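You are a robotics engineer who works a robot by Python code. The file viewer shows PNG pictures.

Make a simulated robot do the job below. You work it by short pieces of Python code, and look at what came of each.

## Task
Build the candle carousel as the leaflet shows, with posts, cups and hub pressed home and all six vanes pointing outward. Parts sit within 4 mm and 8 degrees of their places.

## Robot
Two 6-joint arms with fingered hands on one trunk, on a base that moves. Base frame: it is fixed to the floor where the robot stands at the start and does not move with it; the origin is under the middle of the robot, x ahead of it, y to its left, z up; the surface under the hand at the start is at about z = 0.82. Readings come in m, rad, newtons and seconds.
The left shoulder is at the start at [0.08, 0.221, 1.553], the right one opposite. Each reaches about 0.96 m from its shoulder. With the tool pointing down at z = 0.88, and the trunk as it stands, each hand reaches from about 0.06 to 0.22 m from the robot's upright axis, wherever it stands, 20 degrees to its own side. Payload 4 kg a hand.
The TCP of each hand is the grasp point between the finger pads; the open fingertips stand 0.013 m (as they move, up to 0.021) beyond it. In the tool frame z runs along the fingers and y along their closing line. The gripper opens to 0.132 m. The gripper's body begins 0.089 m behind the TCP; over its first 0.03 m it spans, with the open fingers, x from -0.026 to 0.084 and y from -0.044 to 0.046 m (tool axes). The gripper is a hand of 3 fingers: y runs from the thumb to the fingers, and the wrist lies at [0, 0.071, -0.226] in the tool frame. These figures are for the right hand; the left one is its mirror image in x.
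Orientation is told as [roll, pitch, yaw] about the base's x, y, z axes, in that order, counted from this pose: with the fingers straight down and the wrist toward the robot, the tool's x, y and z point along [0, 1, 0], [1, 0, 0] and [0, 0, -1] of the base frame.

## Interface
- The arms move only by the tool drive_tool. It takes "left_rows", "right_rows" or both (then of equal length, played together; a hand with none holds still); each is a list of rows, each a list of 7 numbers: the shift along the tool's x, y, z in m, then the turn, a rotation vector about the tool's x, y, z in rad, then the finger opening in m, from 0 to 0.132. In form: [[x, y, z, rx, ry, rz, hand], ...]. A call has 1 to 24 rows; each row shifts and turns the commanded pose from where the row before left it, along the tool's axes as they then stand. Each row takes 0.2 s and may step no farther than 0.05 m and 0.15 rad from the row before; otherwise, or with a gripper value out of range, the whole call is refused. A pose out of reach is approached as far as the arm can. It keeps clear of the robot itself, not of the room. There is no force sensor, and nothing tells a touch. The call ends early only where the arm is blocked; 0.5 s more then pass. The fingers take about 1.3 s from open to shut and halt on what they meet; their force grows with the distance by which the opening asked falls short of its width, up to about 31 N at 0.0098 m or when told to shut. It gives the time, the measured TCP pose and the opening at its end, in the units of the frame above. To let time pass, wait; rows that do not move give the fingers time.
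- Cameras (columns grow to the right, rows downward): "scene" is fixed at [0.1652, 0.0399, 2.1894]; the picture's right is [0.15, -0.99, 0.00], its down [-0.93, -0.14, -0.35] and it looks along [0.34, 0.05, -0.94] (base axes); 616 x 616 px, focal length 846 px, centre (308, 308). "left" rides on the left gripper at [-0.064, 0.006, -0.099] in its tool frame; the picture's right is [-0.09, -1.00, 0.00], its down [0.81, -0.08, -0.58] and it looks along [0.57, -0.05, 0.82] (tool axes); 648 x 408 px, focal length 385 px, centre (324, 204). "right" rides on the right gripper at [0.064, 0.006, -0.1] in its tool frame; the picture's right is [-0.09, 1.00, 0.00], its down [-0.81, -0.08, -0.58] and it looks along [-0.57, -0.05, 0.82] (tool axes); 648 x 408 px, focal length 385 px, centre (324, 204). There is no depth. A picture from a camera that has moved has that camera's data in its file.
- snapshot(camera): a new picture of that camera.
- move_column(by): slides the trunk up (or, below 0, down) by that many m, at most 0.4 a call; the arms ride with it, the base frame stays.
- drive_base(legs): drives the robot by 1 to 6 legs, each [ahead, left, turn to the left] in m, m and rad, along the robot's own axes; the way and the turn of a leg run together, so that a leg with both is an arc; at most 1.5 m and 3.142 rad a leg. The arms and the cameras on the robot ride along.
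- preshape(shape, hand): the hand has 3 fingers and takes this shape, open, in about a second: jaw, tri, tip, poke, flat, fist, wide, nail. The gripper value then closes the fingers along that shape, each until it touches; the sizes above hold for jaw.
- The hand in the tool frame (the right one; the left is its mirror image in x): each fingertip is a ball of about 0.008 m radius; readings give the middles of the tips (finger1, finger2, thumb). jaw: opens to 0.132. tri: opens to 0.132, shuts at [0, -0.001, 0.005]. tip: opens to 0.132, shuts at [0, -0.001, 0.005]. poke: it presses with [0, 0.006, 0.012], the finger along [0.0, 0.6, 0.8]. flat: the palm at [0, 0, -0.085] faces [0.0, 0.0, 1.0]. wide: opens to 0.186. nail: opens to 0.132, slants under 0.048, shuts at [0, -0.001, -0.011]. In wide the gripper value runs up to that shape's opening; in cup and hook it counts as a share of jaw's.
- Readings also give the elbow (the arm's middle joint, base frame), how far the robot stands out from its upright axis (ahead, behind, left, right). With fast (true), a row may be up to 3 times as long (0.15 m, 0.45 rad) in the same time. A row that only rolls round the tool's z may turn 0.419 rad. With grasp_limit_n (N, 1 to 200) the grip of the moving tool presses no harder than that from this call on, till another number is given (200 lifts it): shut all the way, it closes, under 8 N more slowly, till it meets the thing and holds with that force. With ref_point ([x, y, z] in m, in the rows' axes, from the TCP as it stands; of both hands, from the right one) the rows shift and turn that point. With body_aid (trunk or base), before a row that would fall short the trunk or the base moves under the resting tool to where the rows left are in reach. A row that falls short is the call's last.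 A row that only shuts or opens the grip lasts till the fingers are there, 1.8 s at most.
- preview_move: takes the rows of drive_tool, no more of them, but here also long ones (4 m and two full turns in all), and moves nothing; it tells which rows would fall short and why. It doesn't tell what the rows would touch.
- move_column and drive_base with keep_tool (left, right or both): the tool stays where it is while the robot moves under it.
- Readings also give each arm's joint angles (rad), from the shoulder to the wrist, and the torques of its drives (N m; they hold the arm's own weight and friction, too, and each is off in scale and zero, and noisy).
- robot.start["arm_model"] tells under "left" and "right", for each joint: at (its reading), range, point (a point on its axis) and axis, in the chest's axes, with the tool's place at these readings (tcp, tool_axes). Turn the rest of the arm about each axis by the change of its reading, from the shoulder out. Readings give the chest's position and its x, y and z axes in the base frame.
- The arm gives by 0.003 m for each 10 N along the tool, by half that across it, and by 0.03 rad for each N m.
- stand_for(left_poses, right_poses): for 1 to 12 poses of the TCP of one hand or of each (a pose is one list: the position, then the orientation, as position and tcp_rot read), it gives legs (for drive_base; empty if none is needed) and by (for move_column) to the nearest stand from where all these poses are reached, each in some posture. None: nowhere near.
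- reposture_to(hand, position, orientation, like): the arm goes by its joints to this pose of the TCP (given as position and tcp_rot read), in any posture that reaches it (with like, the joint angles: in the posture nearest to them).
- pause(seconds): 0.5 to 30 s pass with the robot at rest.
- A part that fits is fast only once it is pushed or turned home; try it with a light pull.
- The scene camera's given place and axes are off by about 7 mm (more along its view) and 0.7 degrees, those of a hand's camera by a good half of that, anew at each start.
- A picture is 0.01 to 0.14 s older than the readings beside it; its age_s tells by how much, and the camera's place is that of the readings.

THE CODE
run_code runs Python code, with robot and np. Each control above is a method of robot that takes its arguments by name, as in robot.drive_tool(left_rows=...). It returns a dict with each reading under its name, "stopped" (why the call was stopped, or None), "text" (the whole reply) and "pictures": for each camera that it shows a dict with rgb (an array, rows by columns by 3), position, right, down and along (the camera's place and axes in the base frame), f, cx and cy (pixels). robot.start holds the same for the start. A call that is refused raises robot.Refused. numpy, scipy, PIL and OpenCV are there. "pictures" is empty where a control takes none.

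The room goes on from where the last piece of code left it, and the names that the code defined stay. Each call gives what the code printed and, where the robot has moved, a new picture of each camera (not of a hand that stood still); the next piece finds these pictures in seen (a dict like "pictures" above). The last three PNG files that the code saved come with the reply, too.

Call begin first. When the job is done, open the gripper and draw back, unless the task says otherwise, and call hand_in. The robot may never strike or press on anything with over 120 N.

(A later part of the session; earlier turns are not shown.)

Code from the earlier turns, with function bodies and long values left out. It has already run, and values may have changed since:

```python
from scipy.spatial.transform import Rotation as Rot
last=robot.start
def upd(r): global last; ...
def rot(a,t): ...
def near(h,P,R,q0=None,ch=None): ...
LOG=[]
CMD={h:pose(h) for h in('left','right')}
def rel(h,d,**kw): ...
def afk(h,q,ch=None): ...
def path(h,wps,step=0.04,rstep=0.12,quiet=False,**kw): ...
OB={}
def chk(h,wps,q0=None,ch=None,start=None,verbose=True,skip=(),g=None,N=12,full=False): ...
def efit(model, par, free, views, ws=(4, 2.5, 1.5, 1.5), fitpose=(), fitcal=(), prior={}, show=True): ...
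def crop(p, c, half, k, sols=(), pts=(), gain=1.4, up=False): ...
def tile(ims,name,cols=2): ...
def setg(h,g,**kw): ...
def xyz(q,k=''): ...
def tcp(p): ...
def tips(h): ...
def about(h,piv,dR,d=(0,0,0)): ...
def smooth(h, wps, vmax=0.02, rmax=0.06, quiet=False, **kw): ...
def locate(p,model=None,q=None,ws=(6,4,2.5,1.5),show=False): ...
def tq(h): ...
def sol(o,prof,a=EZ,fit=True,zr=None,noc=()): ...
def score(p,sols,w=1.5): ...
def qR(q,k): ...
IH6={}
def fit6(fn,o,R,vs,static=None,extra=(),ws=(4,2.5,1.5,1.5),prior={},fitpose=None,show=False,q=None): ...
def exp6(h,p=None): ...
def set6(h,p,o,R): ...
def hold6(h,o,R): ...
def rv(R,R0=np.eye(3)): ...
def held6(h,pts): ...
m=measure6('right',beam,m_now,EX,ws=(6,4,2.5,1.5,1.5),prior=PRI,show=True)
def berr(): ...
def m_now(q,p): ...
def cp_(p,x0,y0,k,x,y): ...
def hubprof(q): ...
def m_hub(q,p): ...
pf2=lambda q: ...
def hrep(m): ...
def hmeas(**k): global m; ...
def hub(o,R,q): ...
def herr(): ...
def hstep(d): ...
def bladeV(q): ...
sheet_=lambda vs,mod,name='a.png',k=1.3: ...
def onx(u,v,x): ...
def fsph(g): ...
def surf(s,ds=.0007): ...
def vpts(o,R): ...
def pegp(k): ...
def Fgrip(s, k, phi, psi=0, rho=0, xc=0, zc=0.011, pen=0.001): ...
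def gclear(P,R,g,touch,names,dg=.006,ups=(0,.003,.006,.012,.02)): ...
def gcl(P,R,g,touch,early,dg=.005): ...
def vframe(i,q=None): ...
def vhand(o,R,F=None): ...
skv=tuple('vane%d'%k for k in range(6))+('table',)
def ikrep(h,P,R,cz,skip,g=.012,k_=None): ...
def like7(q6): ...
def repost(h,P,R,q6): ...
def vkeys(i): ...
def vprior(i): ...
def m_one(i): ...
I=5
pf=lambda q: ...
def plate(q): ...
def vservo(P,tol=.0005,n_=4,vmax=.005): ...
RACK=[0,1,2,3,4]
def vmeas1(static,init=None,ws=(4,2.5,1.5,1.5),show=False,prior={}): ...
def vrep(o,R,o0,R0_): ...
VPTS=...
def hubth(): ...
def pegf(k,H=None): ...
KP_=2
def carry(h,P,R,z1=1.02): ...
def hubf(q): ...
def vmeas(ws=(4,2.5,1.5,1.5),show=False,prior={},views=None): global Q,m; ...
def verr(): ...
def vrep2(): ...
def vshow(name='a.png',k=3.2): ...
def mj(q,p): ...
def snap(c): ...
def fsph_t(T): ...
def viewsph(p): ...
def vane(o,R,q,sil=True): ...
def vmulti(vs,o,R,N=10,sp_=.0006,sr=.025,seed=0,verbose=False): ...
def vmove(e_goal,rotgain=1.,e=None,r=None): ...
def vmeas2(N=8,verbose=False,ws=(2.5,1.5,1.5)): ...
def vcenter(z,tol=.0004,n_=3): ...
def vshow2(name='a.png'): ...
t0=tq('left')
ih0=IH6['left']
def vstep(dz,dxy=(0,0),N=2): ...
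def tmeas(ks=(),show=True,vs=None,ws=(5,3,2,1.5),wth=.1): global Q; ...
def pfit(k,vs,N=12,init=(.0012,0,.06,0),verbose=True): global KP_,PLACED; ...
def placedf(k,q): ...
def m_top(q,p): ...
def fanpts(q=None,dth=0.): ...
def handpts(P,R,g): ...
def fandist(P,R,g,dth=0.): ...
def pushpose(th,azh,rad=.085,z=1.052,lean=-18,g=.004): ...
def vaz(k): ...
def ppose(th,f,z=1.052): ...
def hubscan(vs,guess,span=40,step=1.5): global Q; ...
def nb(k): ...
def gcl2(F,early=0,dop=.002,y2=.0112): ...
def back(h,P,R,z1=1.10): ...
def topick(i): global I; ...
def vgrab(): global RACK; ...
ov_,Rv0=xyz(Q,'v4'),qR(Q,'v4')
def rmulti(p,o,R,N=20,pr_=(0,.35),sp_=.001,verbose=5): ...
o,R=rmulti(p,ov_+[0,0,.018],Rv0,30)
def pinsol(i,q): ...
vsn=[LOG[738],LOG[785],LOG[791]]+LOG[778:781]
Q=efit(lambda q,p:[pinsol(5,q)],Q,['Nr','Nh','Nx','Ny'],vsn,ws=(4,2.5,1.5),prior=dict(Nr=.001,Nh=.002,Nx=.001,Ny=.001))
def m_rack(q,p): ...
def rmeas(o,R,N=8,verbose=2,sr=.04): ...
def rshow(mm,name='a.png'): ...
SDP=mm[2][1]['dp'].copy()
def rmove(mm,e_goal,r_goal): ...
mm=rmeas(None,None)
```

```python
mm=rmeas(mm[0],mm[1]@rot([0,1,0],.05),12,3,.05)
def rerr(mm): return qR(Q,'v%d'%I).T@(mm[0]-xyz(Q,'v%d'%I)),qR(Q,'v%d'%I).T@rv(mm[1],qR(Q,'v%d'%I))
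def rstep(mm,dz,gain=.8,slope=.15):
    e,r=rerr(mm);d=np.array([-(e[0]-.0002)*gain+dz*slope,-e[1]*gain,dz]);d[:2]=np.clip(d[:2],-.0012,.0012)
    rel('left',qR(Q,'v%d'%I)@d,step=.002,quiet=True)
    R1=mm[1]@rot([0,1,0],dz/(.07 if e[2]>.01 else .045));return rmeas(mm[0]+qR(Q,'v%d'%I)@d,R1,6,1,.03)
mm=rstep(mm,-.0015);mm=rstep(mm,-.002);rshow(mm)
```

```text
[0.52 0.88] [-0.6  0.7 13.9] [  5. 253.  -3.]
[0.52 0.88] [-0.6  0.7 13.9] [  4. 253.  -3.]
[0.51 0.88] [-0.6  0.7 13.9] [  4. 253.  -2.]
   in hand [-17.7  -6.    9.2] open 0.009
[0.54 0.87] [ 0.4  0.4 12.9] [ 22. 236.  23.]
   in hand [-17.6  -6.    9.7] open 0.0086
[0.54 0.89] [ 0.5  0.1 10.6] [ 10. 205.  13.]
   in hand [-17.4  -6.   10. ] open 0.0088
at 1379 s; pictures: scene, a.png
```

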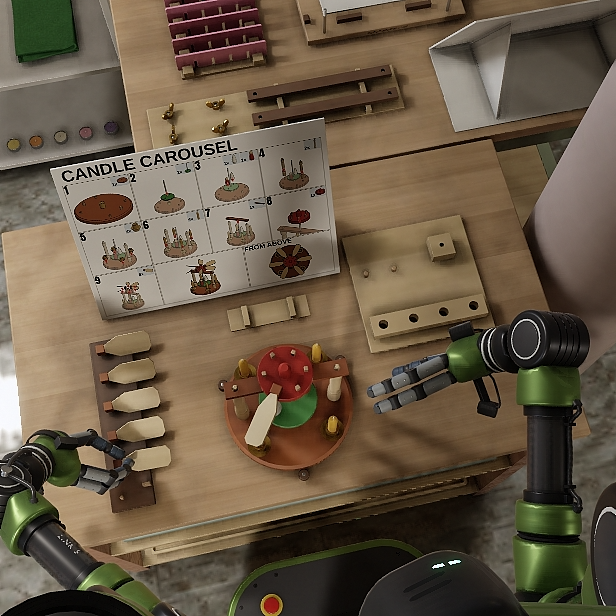

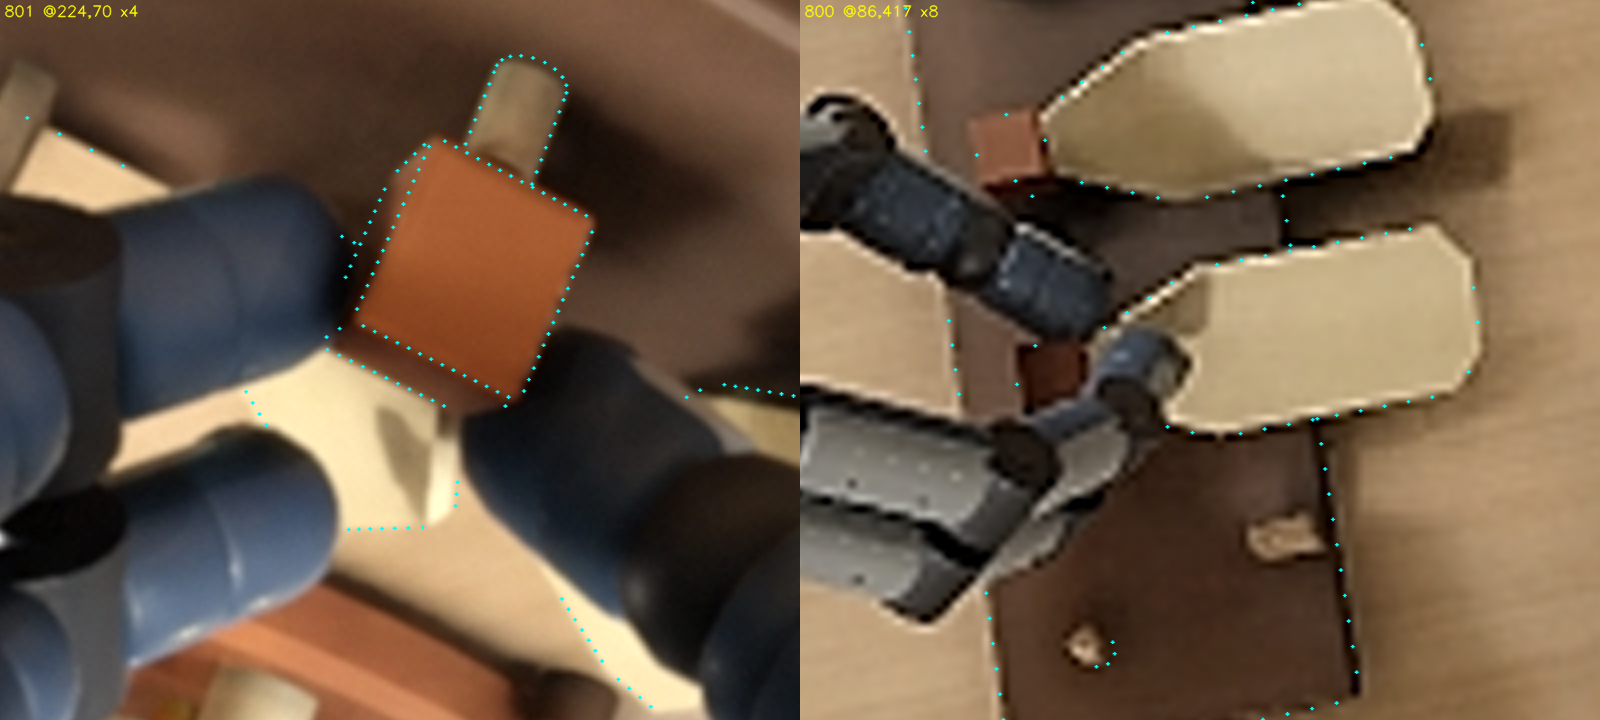

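```python
for i in range(3):
    z0=rerr(mm)[0][2];mm=rstep(mm,-.002,.5,.2)
    if z0-rerr(mm)[0][2]<.0003 and i>0: break
rshow(mm)
```

```text
[0.57 0.87] [-0.8 -0.8  8.9] [  5. 171.  14.]
   in hand [-17.1  -5.7  10. ] open 0.0089
[0.59 0.87] [-1.  -0.8  7.8] [  7. 152.  13.]
   in hand [-17.1  -5.7   9.6] open 0.0089
[0.62 0.92] [-1.  -0.3  5. ] [-77.  90. -30.]
   in hand [-17.4  -5.3   9.5] open 0.0104
at 1382 s; pictures: scene, left, a.png
```

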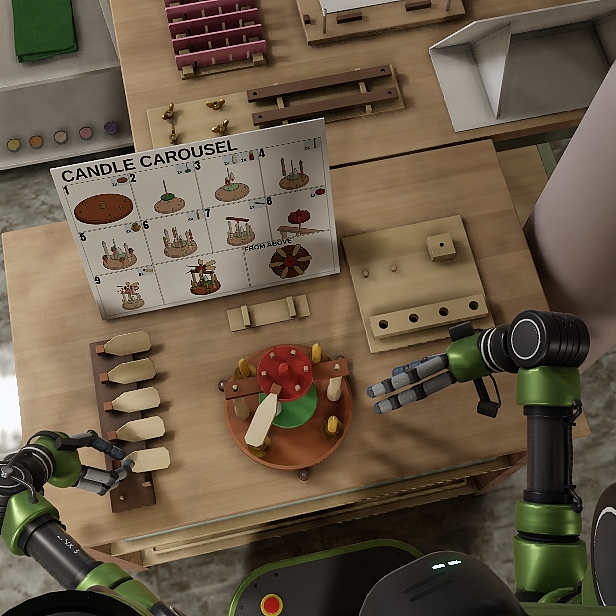

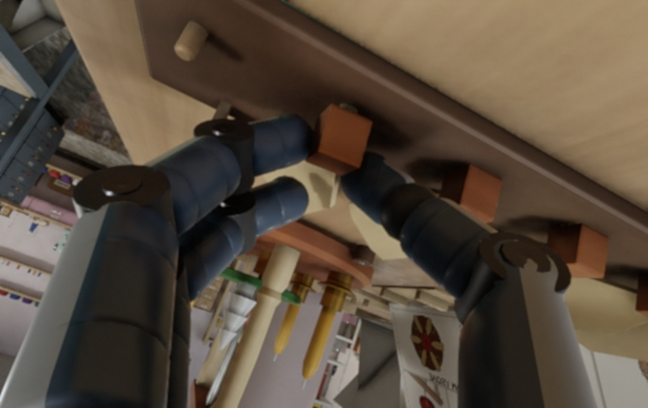

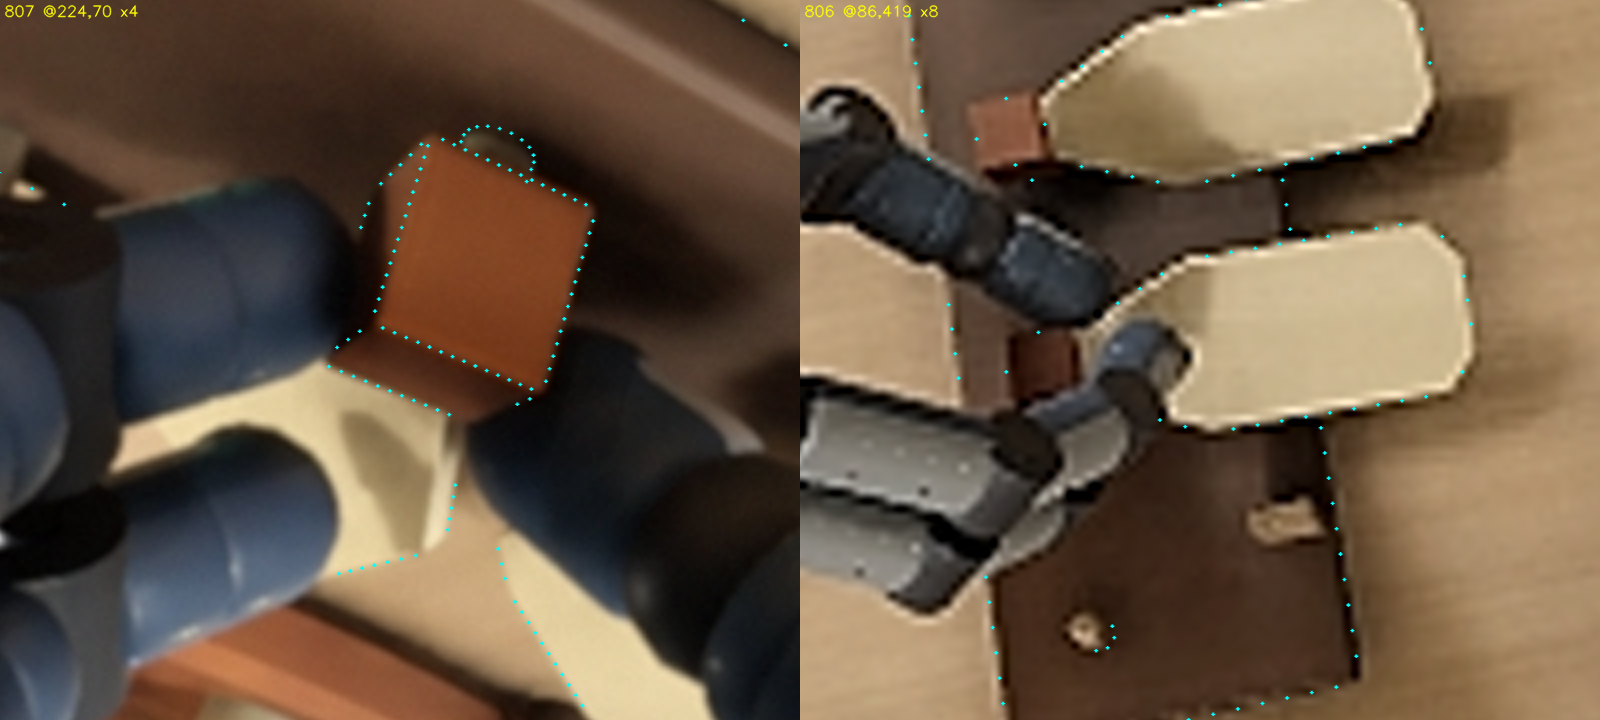

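```python
for i in range(2):
    rel('left',Rv0@np.array([-.0002,-.0003,-.002]),step=.002,quiet=True);mm=rmeas(mm[0]-[0,0,.002],mm[1]@rot([0,1,0],-.035),6,1,.04)
setg('left',.016,grasp_limit_n=8);upd(robot.pause(seconds=.6));tips('left')
rel('left',[0,0,.012],step=.004,quiet=True)
mm=rmeas(ov_+[0,0,.0005],Rv0,8,2,.04);rshow(mm)
```

```text
[0.63 0.87] [-1.5 -0.5  3.8] [-22.  79. -20.]
   in hand [-17.3  -5.9   8.9] open 0.0086
[0.63 0.89] [-1.7 -0.4  2.4] [ 26.  39. -13.]
   in hand [-17.   -5.9   9. ] open 0.0092
left open 0.0175 tips [[-12.0, 15.4, 5.1], [11.4, 16.7, 5.1], [0.5, -17.0, 4.1]]
[0.49 0.76] [ 0.2 -0.3  0.5] [-17.  18. -16.]
[0.5  0.75] [ 0.1 -0.4  0.4] [-20.  16. -18.]
   in hand [-24.1  -8.5  20.3] open 0.0175
at 1386 s; pictures: scene, left, a.png
```

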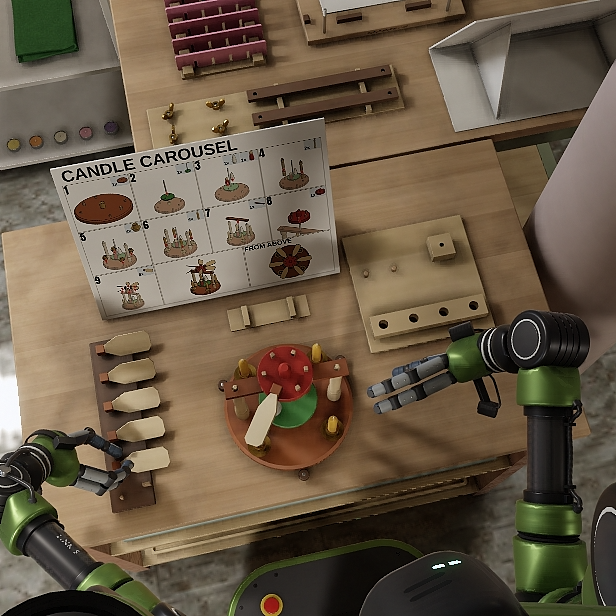

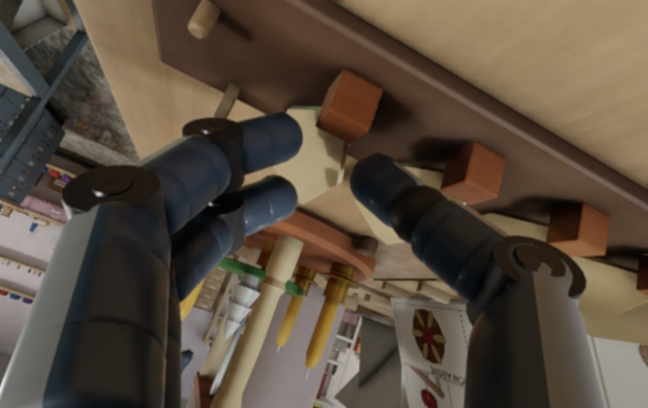

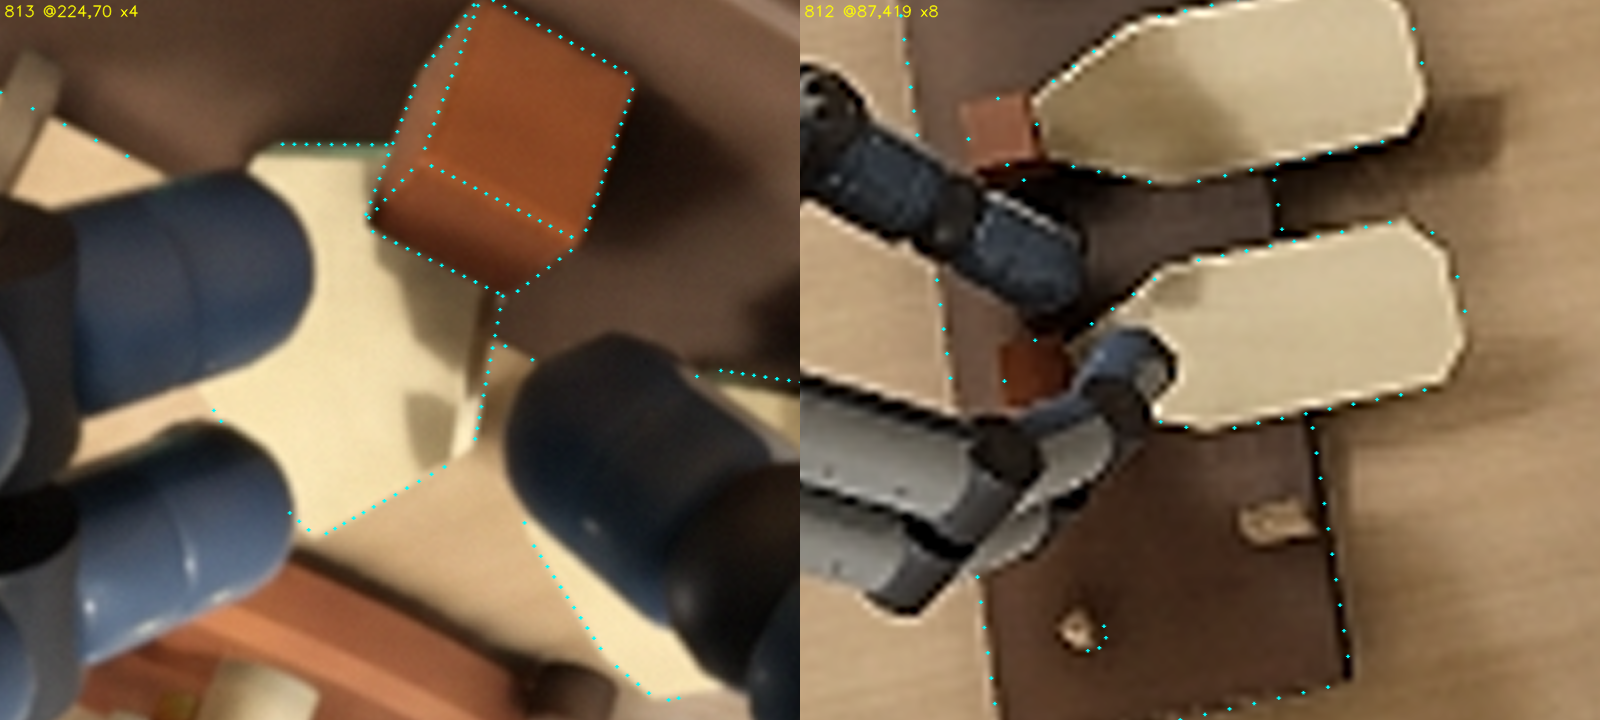

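```python
o,R=mm[:2];Q['v4x'],Q['v4y']=o[:2];Q['v4th']=np.arctan2(R[1,0],R[0,0]);RACK=[0,1,2,3,4]
FG=Fgrip(1,0,*np.radians([-33,-2,0]),.0015,.0117);print(gcl2(FG,y2=.009))
P,R=vhand(*vframe(I));p=locate(snap('left'),m_rack,ws=(7,4,2.5));off=CMD['left'][0]-tcp(p)[0]
smooth('left',[(P+off+[0,0,.013],R)],vmax=.005,rmax=.03,quiet=True);vservo(P+[0,0,.010],.001,2);p=vservo(P)
for g in(.0125,.009,.0055):
    setg('left',g,grasp_limit_n=9);upd(robot.pause(seconds=.5));tips('left')
RACK=[0,1,2,3];mm=rmeas(*vframe(I),4,1,.02);rshow(mm)
```

```text
f2 1.4 blade 1.2 knob 12.5 nbH -5.2 nbL -0.0 nb2 12.4 rkH 10.1 pgH 1.2 plate 4.3
to go [-0.   0.2 -3.9]
to go [0.4 0.3 0.4]
to go [ 0.4  0.3 -9.6]
to go [-0.5 -1.2 -1.1]
to go [-0.2 -0.5 -1.4]
to go [-0.4 -0.7 -0.8]
left open 0.0134 tips [[-12.8, 13.1, 5.3], [12.0, 9.7, 2.4], [-0.2, -12.0, 1.7]]
left open 0.0129 tips [[-12.8, 13.1, 5.3], [12.0, 9.7, 2.4], [-0.2, -12.0, 1.7]]
left open 0.0129 tips [[-12.8, 13.1, 5.3], [12.0, 9.7, 2.4], [-0.2, -12.0, 1.7]]
[0.57 0.83] [-0.7 -0.1  0.8] [12. 19.  5.]
   in hand [-12.2  -3.7  11.4] open 0.0129
at 1395 s; pictures: scene, left, a.png
```

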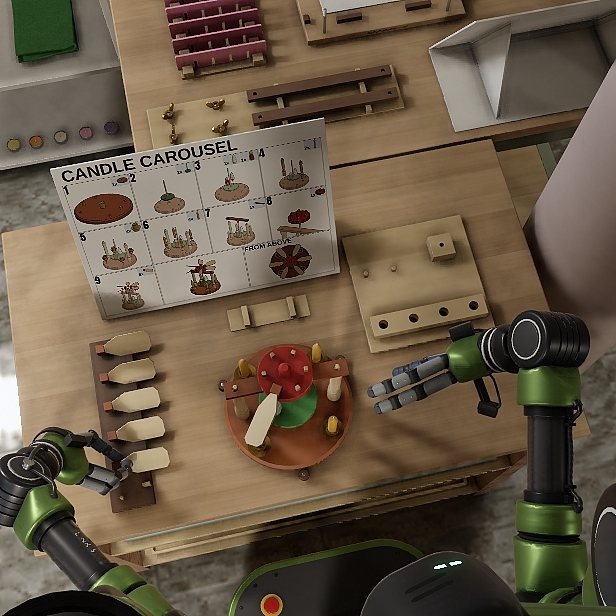

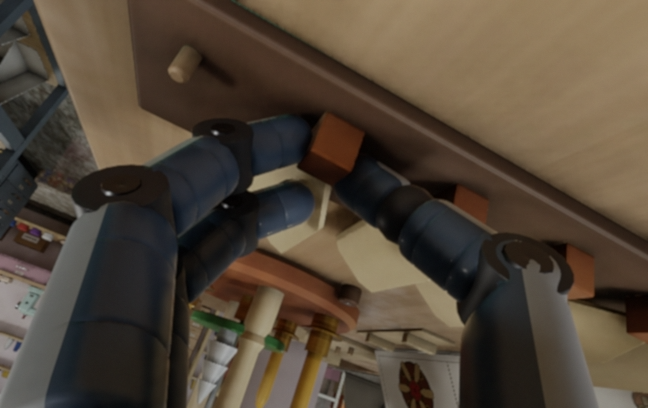

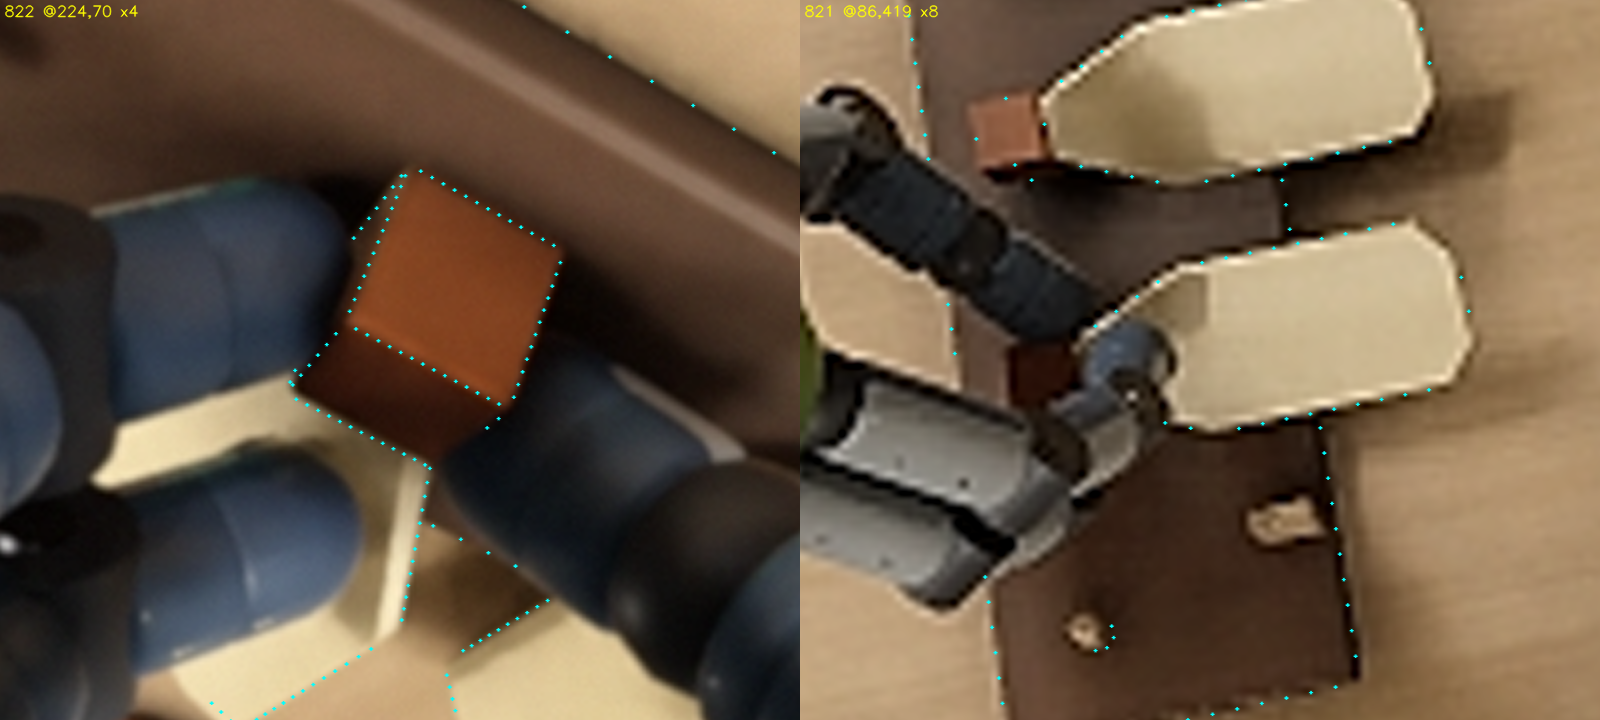

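```python
def vlift():
    global mm
    for dz in(.003,.003,.004,.004,.008):
        rel('left',[0,0,dz],step=.003,quiet=True);mm=rmeas(None,None,6,1,.05)
        if rerr(mm)[1][1]>.2: break
    tips('left');rshow(mm)
vlift()
```

```text
[0.58 0.85] [-0.9  0.   1.1] [24. 18.  5.]
   in hand [-12.1  -3.8  11.5] open 0.0131
[0.63 0.9 ] [-2.1 -0.1  3.6] [ 32.  30. -13.]
   in hand [-12.9  -4.6  12.1] open 0.0103
[0.55 0.94] [-1.3 -0.1  8.2] [ 73.  39. -14.]
   in hand [-12.8  -4.9  12.3] open 0.0094
[0.57 0.92] [-1.5 -1.3 12.5] [54. 70.  0.]
   in hand [-13.2  -4.3  11.8] open 0.0093
[0.6  0.92] [-1.  -1.4 19.8] [58. 74.  2.]
   in hand [-13.1  -4.4  11.9] open 0.0093
left open 0.0093 tips [[-12.8, 13.1, 5.3], [12.2, 9.5, 3.9], [0.0, -12.0, 3.0]]
at 1399 s; pictures: scene, left, a.png
```

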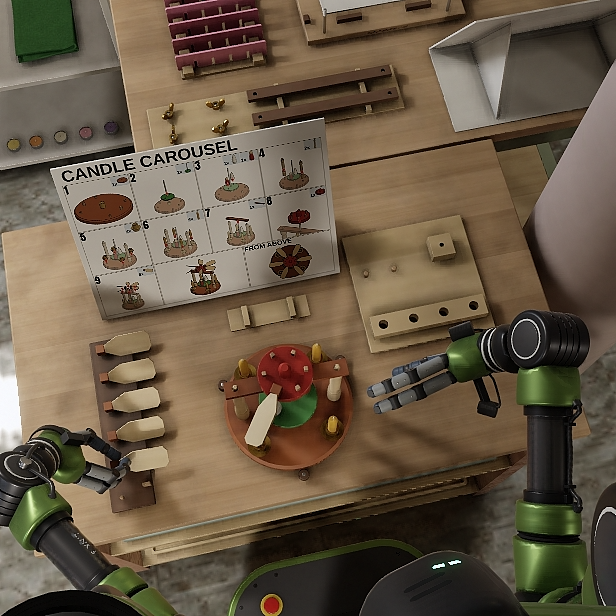

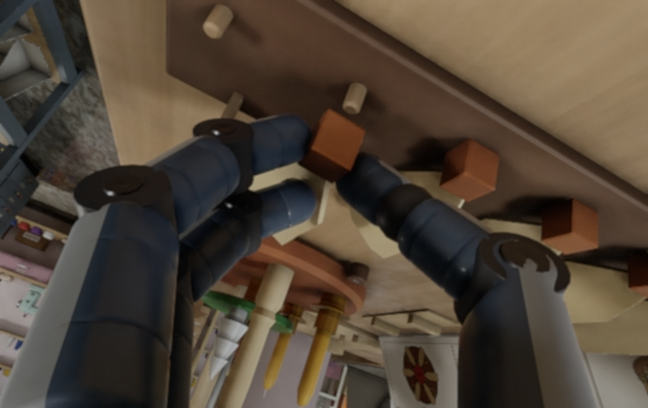

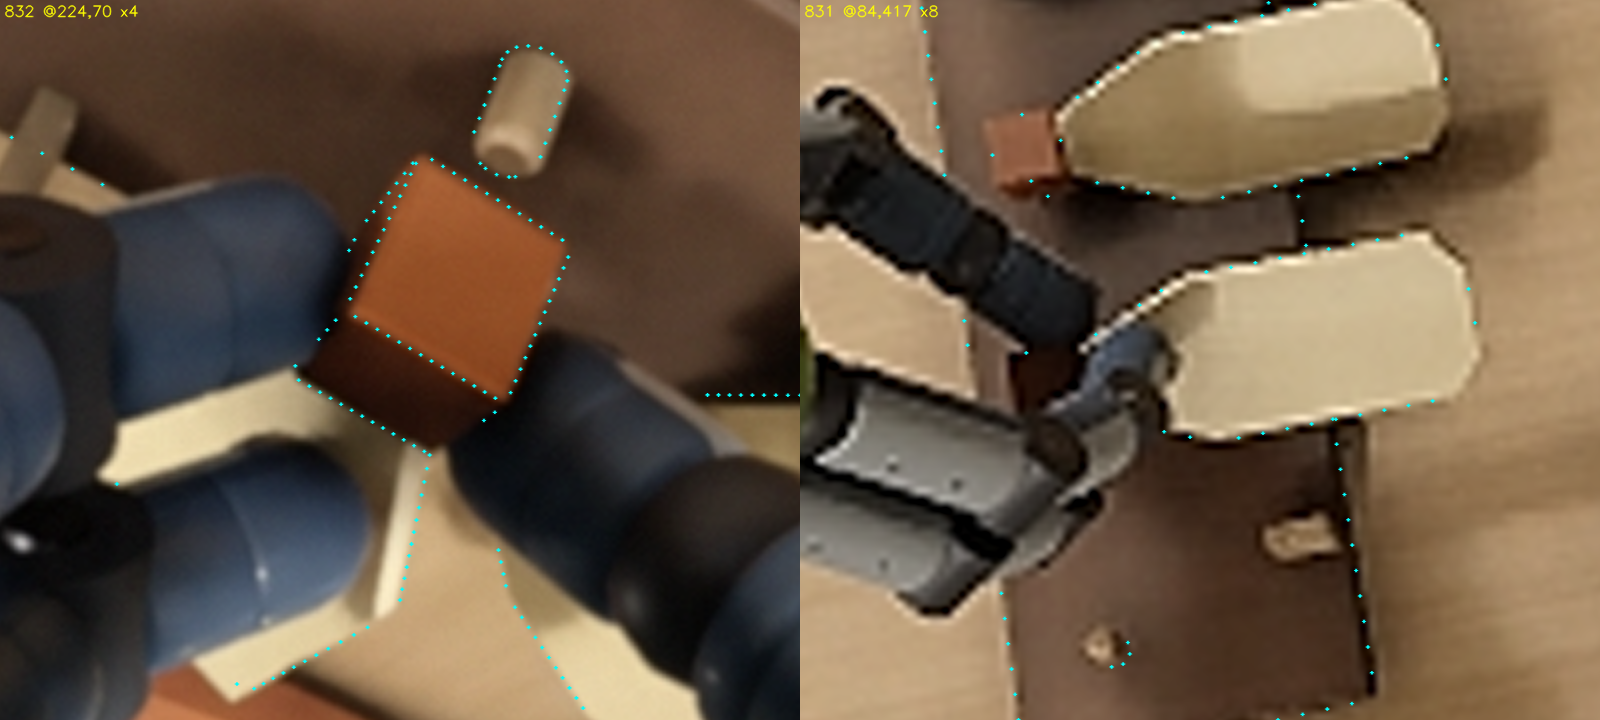

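```python
def carry(h,P,R,z1=1.03,zt=.018):
    P0,R0_=CMD[h];q0=near(h,P0,R0_)[0]
    P1=np.array([P0[0],P0[1],z1]);q1=near(h,P1,R0_,q0)[0];P2=P+[0,0,zt];q2=near(h,P2,R,q1)[0]
    W=[(P1,R0_)];N=14
    for t in np.linspace(0,1,N+1)[1:]:
        Pj,Rj=afk(h,q1+(q2-q1)*t)[:2];Pl=P1+(P2-P1)*t;Pl[2]=P1[2]+(P2[2]-P1[2])*min(1,t*2.5);W.append((Pl,Rj))
    W[-1]=(P2,R);return W+[(P,R)]
def tohub(k):
    global KP_
    KP_=k;OB.pop('vane%d'%I,None);held6('left',VPTS);og,Rg=pegf(k,hubf(Q));print('peg az',vaz(k))
    P,R=hold6('left',og+[0,0,.034],Rg@rot([0,1,0],-.02));W=carry('left',P,R)
    r=chk('left',W[:-1],verbose=False,full=True,N=3);print(r);assert r[0]>.04 and r[1][0]>.015 and r[2]<.4
    path('left',W,step=.03,rstep=.07)
    vmeas2(10)
tohub(3)
o,R,vs=m[:3]
tile([crop(vs[0],(320,150),(90,110),4,m[3](Q,vs[0])),crop(vs[1],o+R[:,0]*.025,(90,110),4,m[3](Q,vs[1]))],'a.png',2)
```

```text
peg az -134.01606093972083
(0.16988113025765306, (0.021, 'fan'), np.float64(0.1907441847853122))
left t 1407.4 P [0.4706 0.0977 1.0873] err mm [-0.6 -0.1  1.3] mrad [-2. -3. -2.] open 0.0096 q [-0.29  0.17  1.84 -2.52  1.8  -0.04] cz 1.54
vane-peg mm [-0.83 -0.98 35.33] rot mrad [ 13. -10.  -3.] | hub [-0.8  1.5  0.2] th 45.8 | in hand [-13.5  -4.   11.3]
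at 1407 s; pictures: scene, left, a.png
```

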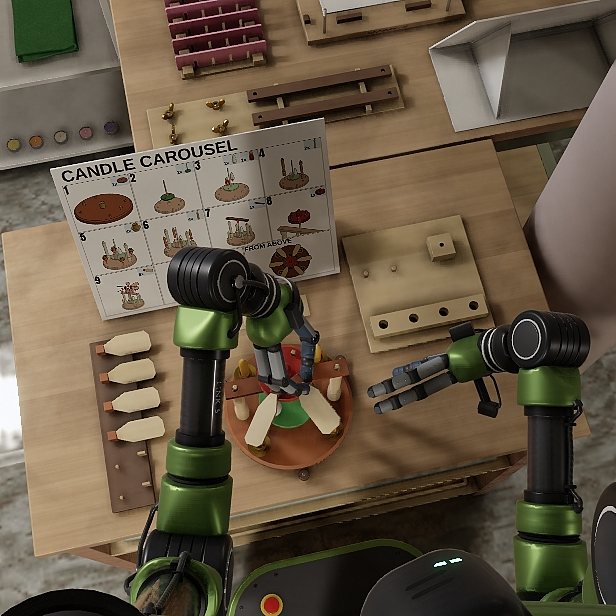

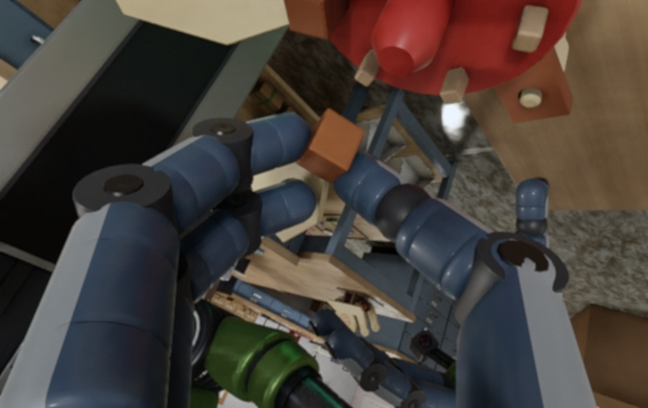

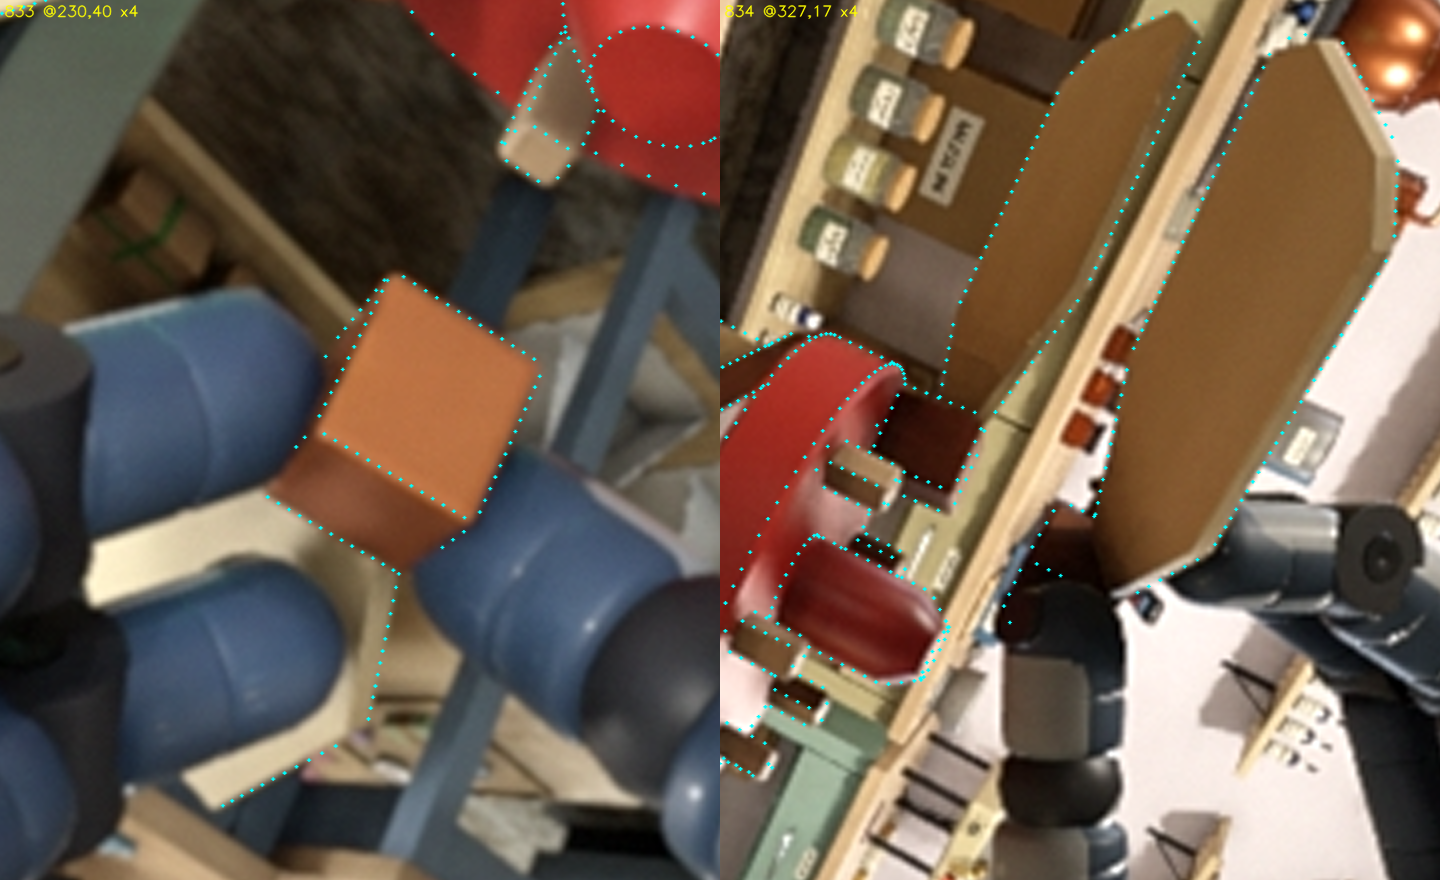

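```python
def vcenter(z,tol=.0004,n_=3,x0=.0002):
    for i in range(n_):
        e,r=verr();e=e-[x0,0,0]
        if np.linalg.norm(e[:2])<tol: break
        Rg=pegf(KP_,hubf(Q))[1];rel('left',Rg@np.array([-e[0]*.75,-e[1]*.75,(z-e[2])*.6]),step=.002,quiet=True);vmeas2(3)
def valign():
    e,r=verr();vmove([0,0,.0185],1.,e,r-[0,.01,0]);vmeas2(6)
    e,r=verr();vmove([0.0002,0,.0147],.5,e,r-[0,.01,0]);vmeas2(4);vcenter(.014)
valign();vshow2()
```

```text
vane-peg mm [ 0.55  0.4  17.95] rot mrad [ 2. 13. -1.] | hub [-0.7  1.4  0.2] th 46.1 | in hand [-12.7  -4.2  12.7]
vane-peg mm [ 0.51 -0.63 14.24] rot mrad [ 3. 15. -3.] | hub [-0.7  1.2  0.2] th 46.2 | in hand [-12.9  -4.2  12.3]
vane-peg mm [ 0.8   0.02 14.43] rot mrad [ 3. 16. -1.] | hub [-0.7  1.4  0.2] th 46.1 | in hand [-12.8  -4.2  12.4]
vane-peg mm [-0.27  0.35 14.8 ] rot mrad [ 4. 16. -0.] | hub [-0.7  1.5  0.2] th 46.2 | in hand [-12.7  -4.2  12.5]
vane-peg mm [-0.01 -0.11 14.36] rot mrad [ 2. 17. -1.] | hub [-0.6  1.3  0.2] th 46.1 | in hand [-12.9  -4.2  12.2]
at 1411 s; pictures: scene, left, a.png
```

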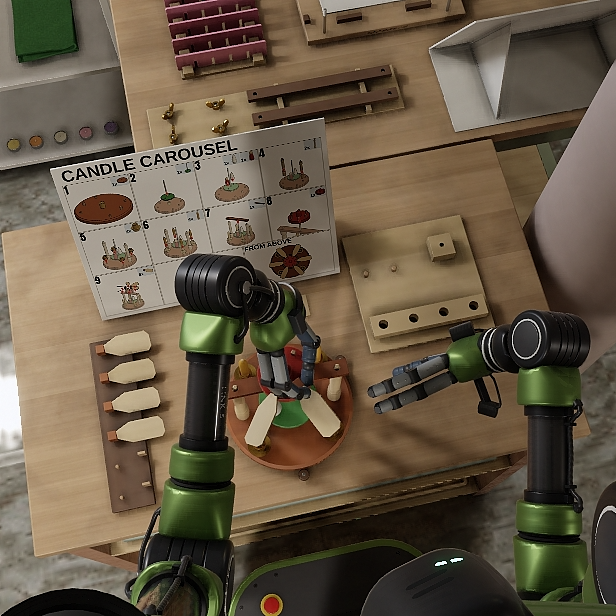

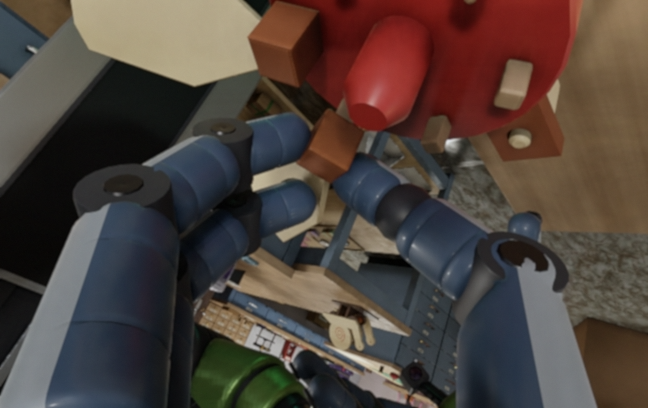

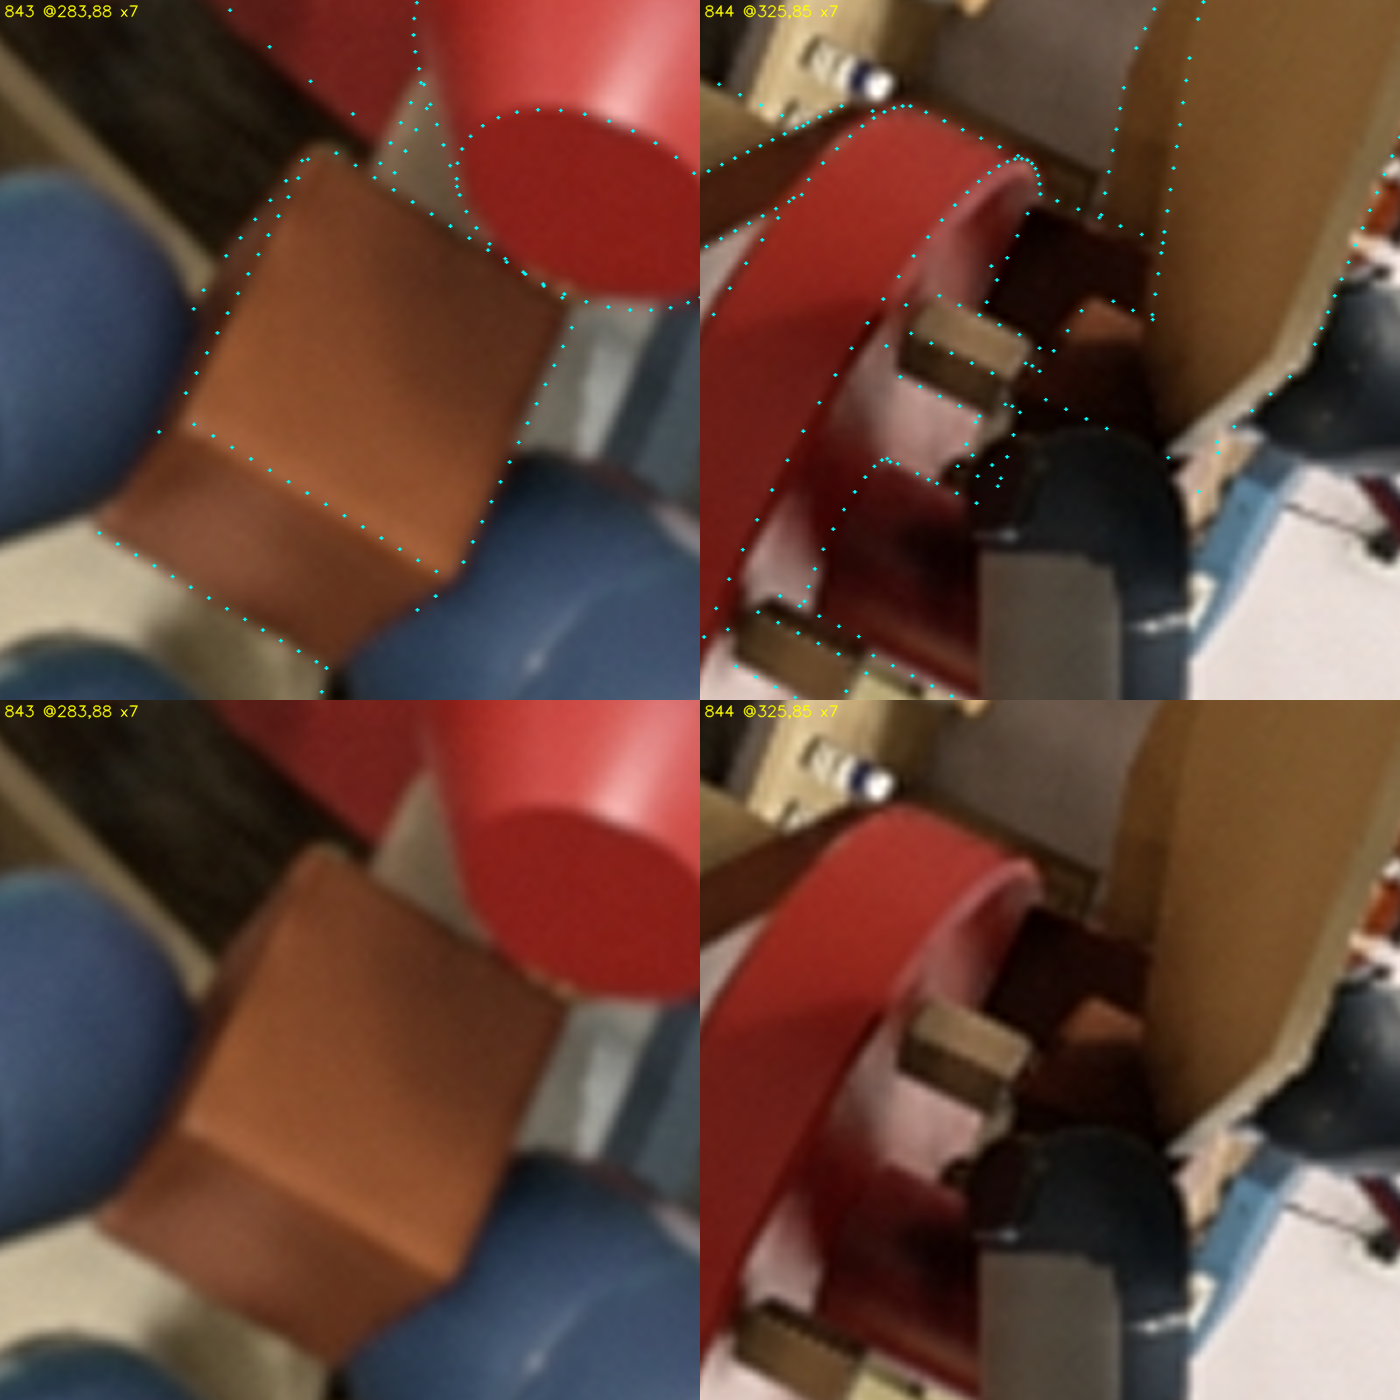

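```python
def vdown(n_=10,zstop=.0017):
    global t0,ih0
    t0=tq('left');ih0=IH6['left'];h0=xyz(Q,'w')
    for i in range(n_):
        e,r=verr()
        if e[2]<zstop: break
        Rg=pegf(KP_,hubf(Q))[1];dh=Rg.T@(xyz(Q,'w')-h0);c=-(e[:2]-[.0002,0])*.5 if e[2]>.0115 else -dh[:2]*np.array([.4,0])
        ds,dr,F=vstep(-.0016 if e[2]>.009 else -.0019,np.clip(c,-.0005,.0005))
        if np.linalg.norm(dr)>.05 or F[2]<-3.5 or ds[2]>.0012: print('stop');break
vdown();vshow2()
```

```text
vane-peg mm [-0.24 -0.61 12.64] rot mrad [ 3. 15. -4.] | hub [-0.6  1.4  0.2] th 46.1 | in hand [-12.8  -4.3  12.5]
     slip mm [ 0.25  0.12 -0.13] mrad [ 1. -3. -2.] F [ 0.8 -0.5 -1.1]
vane-peg mm [ 0.35  0.28 10.74] rot mrad [ 1. 13. -7.] | hub [-0.6  1.3  0.2] th 46.3 | in hand [-12.8  -4.3  12.5]
     slip mm [ 0.23  0.1  -0.13] mrad [-1. -4. -4.] F [ 0.2 -0.8 -1.2]
vane-peg mm [ 0.14 -0.34  9.3 ] rot mrad [ 13.  29. -10.] | hub [-0.6  1.2  0.2] th 46.2 | in hand [-13.1  -4.5  11.8]
     slip mm [-0.48  0.26  0.2 ] mrad [14.  9. -8.] F [ 1.3 -0.4 -0.8]
vane-peg mm [ 0.15 -0.07  7.83] rot mrad [ 4. 20. -9.] | hub [-0.5  1.3  0.1] th 46.2 | in hand [-13.1  -4.4  11.9]
     slip mm [-0.42  0.12  0.12] mrad [ 5.  1. -7.] F [ 0.2  0.1 -1.4]
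vane-peg mm [0.34 0.25 5.72] rot mrad [ 6. 17. -8.] | hub [-0.5  1.2  0.1] th 46.3 | in hand [-12.9  -4.4  12.2]
     slip mm [-0.11  0.2  -0.05] mrad [ 6. -2. -7.] F [-0.1 -0.2 -0.8]
vane-peg mm [-0.17 -0.16  3.45] rot mrad [  9.  31. -14.] | hub [-0.5  1.1  0.1] th 46.1 | in hand [-13.3  -4.6  11.5]
     slip mm [-0.83  0.23  0.25] mrad [  9.  12. -12.] F [-0.7  1.3  0.6]
vane-peg mm [-0.19 -0.33  2.31] rot mrad [  8.  32. -10.] | hub [-0.5  1.2  0. ] th 46.1 | in hand [-13.3  -4.4  11.5]
     slip mm [-0.81  0.12  0.29] mrad [  6.  14. -10.] F [-0.1  0.1 -1.6]
vane-peg mm [-0.22  0.04  1.9 ] rot mrad [28. 38. 10.] | hub [-0.4  1.2 -0.1] th 46.0 | in hand [-13.1  -3.8  11.4]
     slip mm [-0.52 -0.33  0.71] mrad [21. 17. 10.] F [-0.1  1.8 -5.2]
stop
at 1416 s; pictures: scene, left, a.png
```

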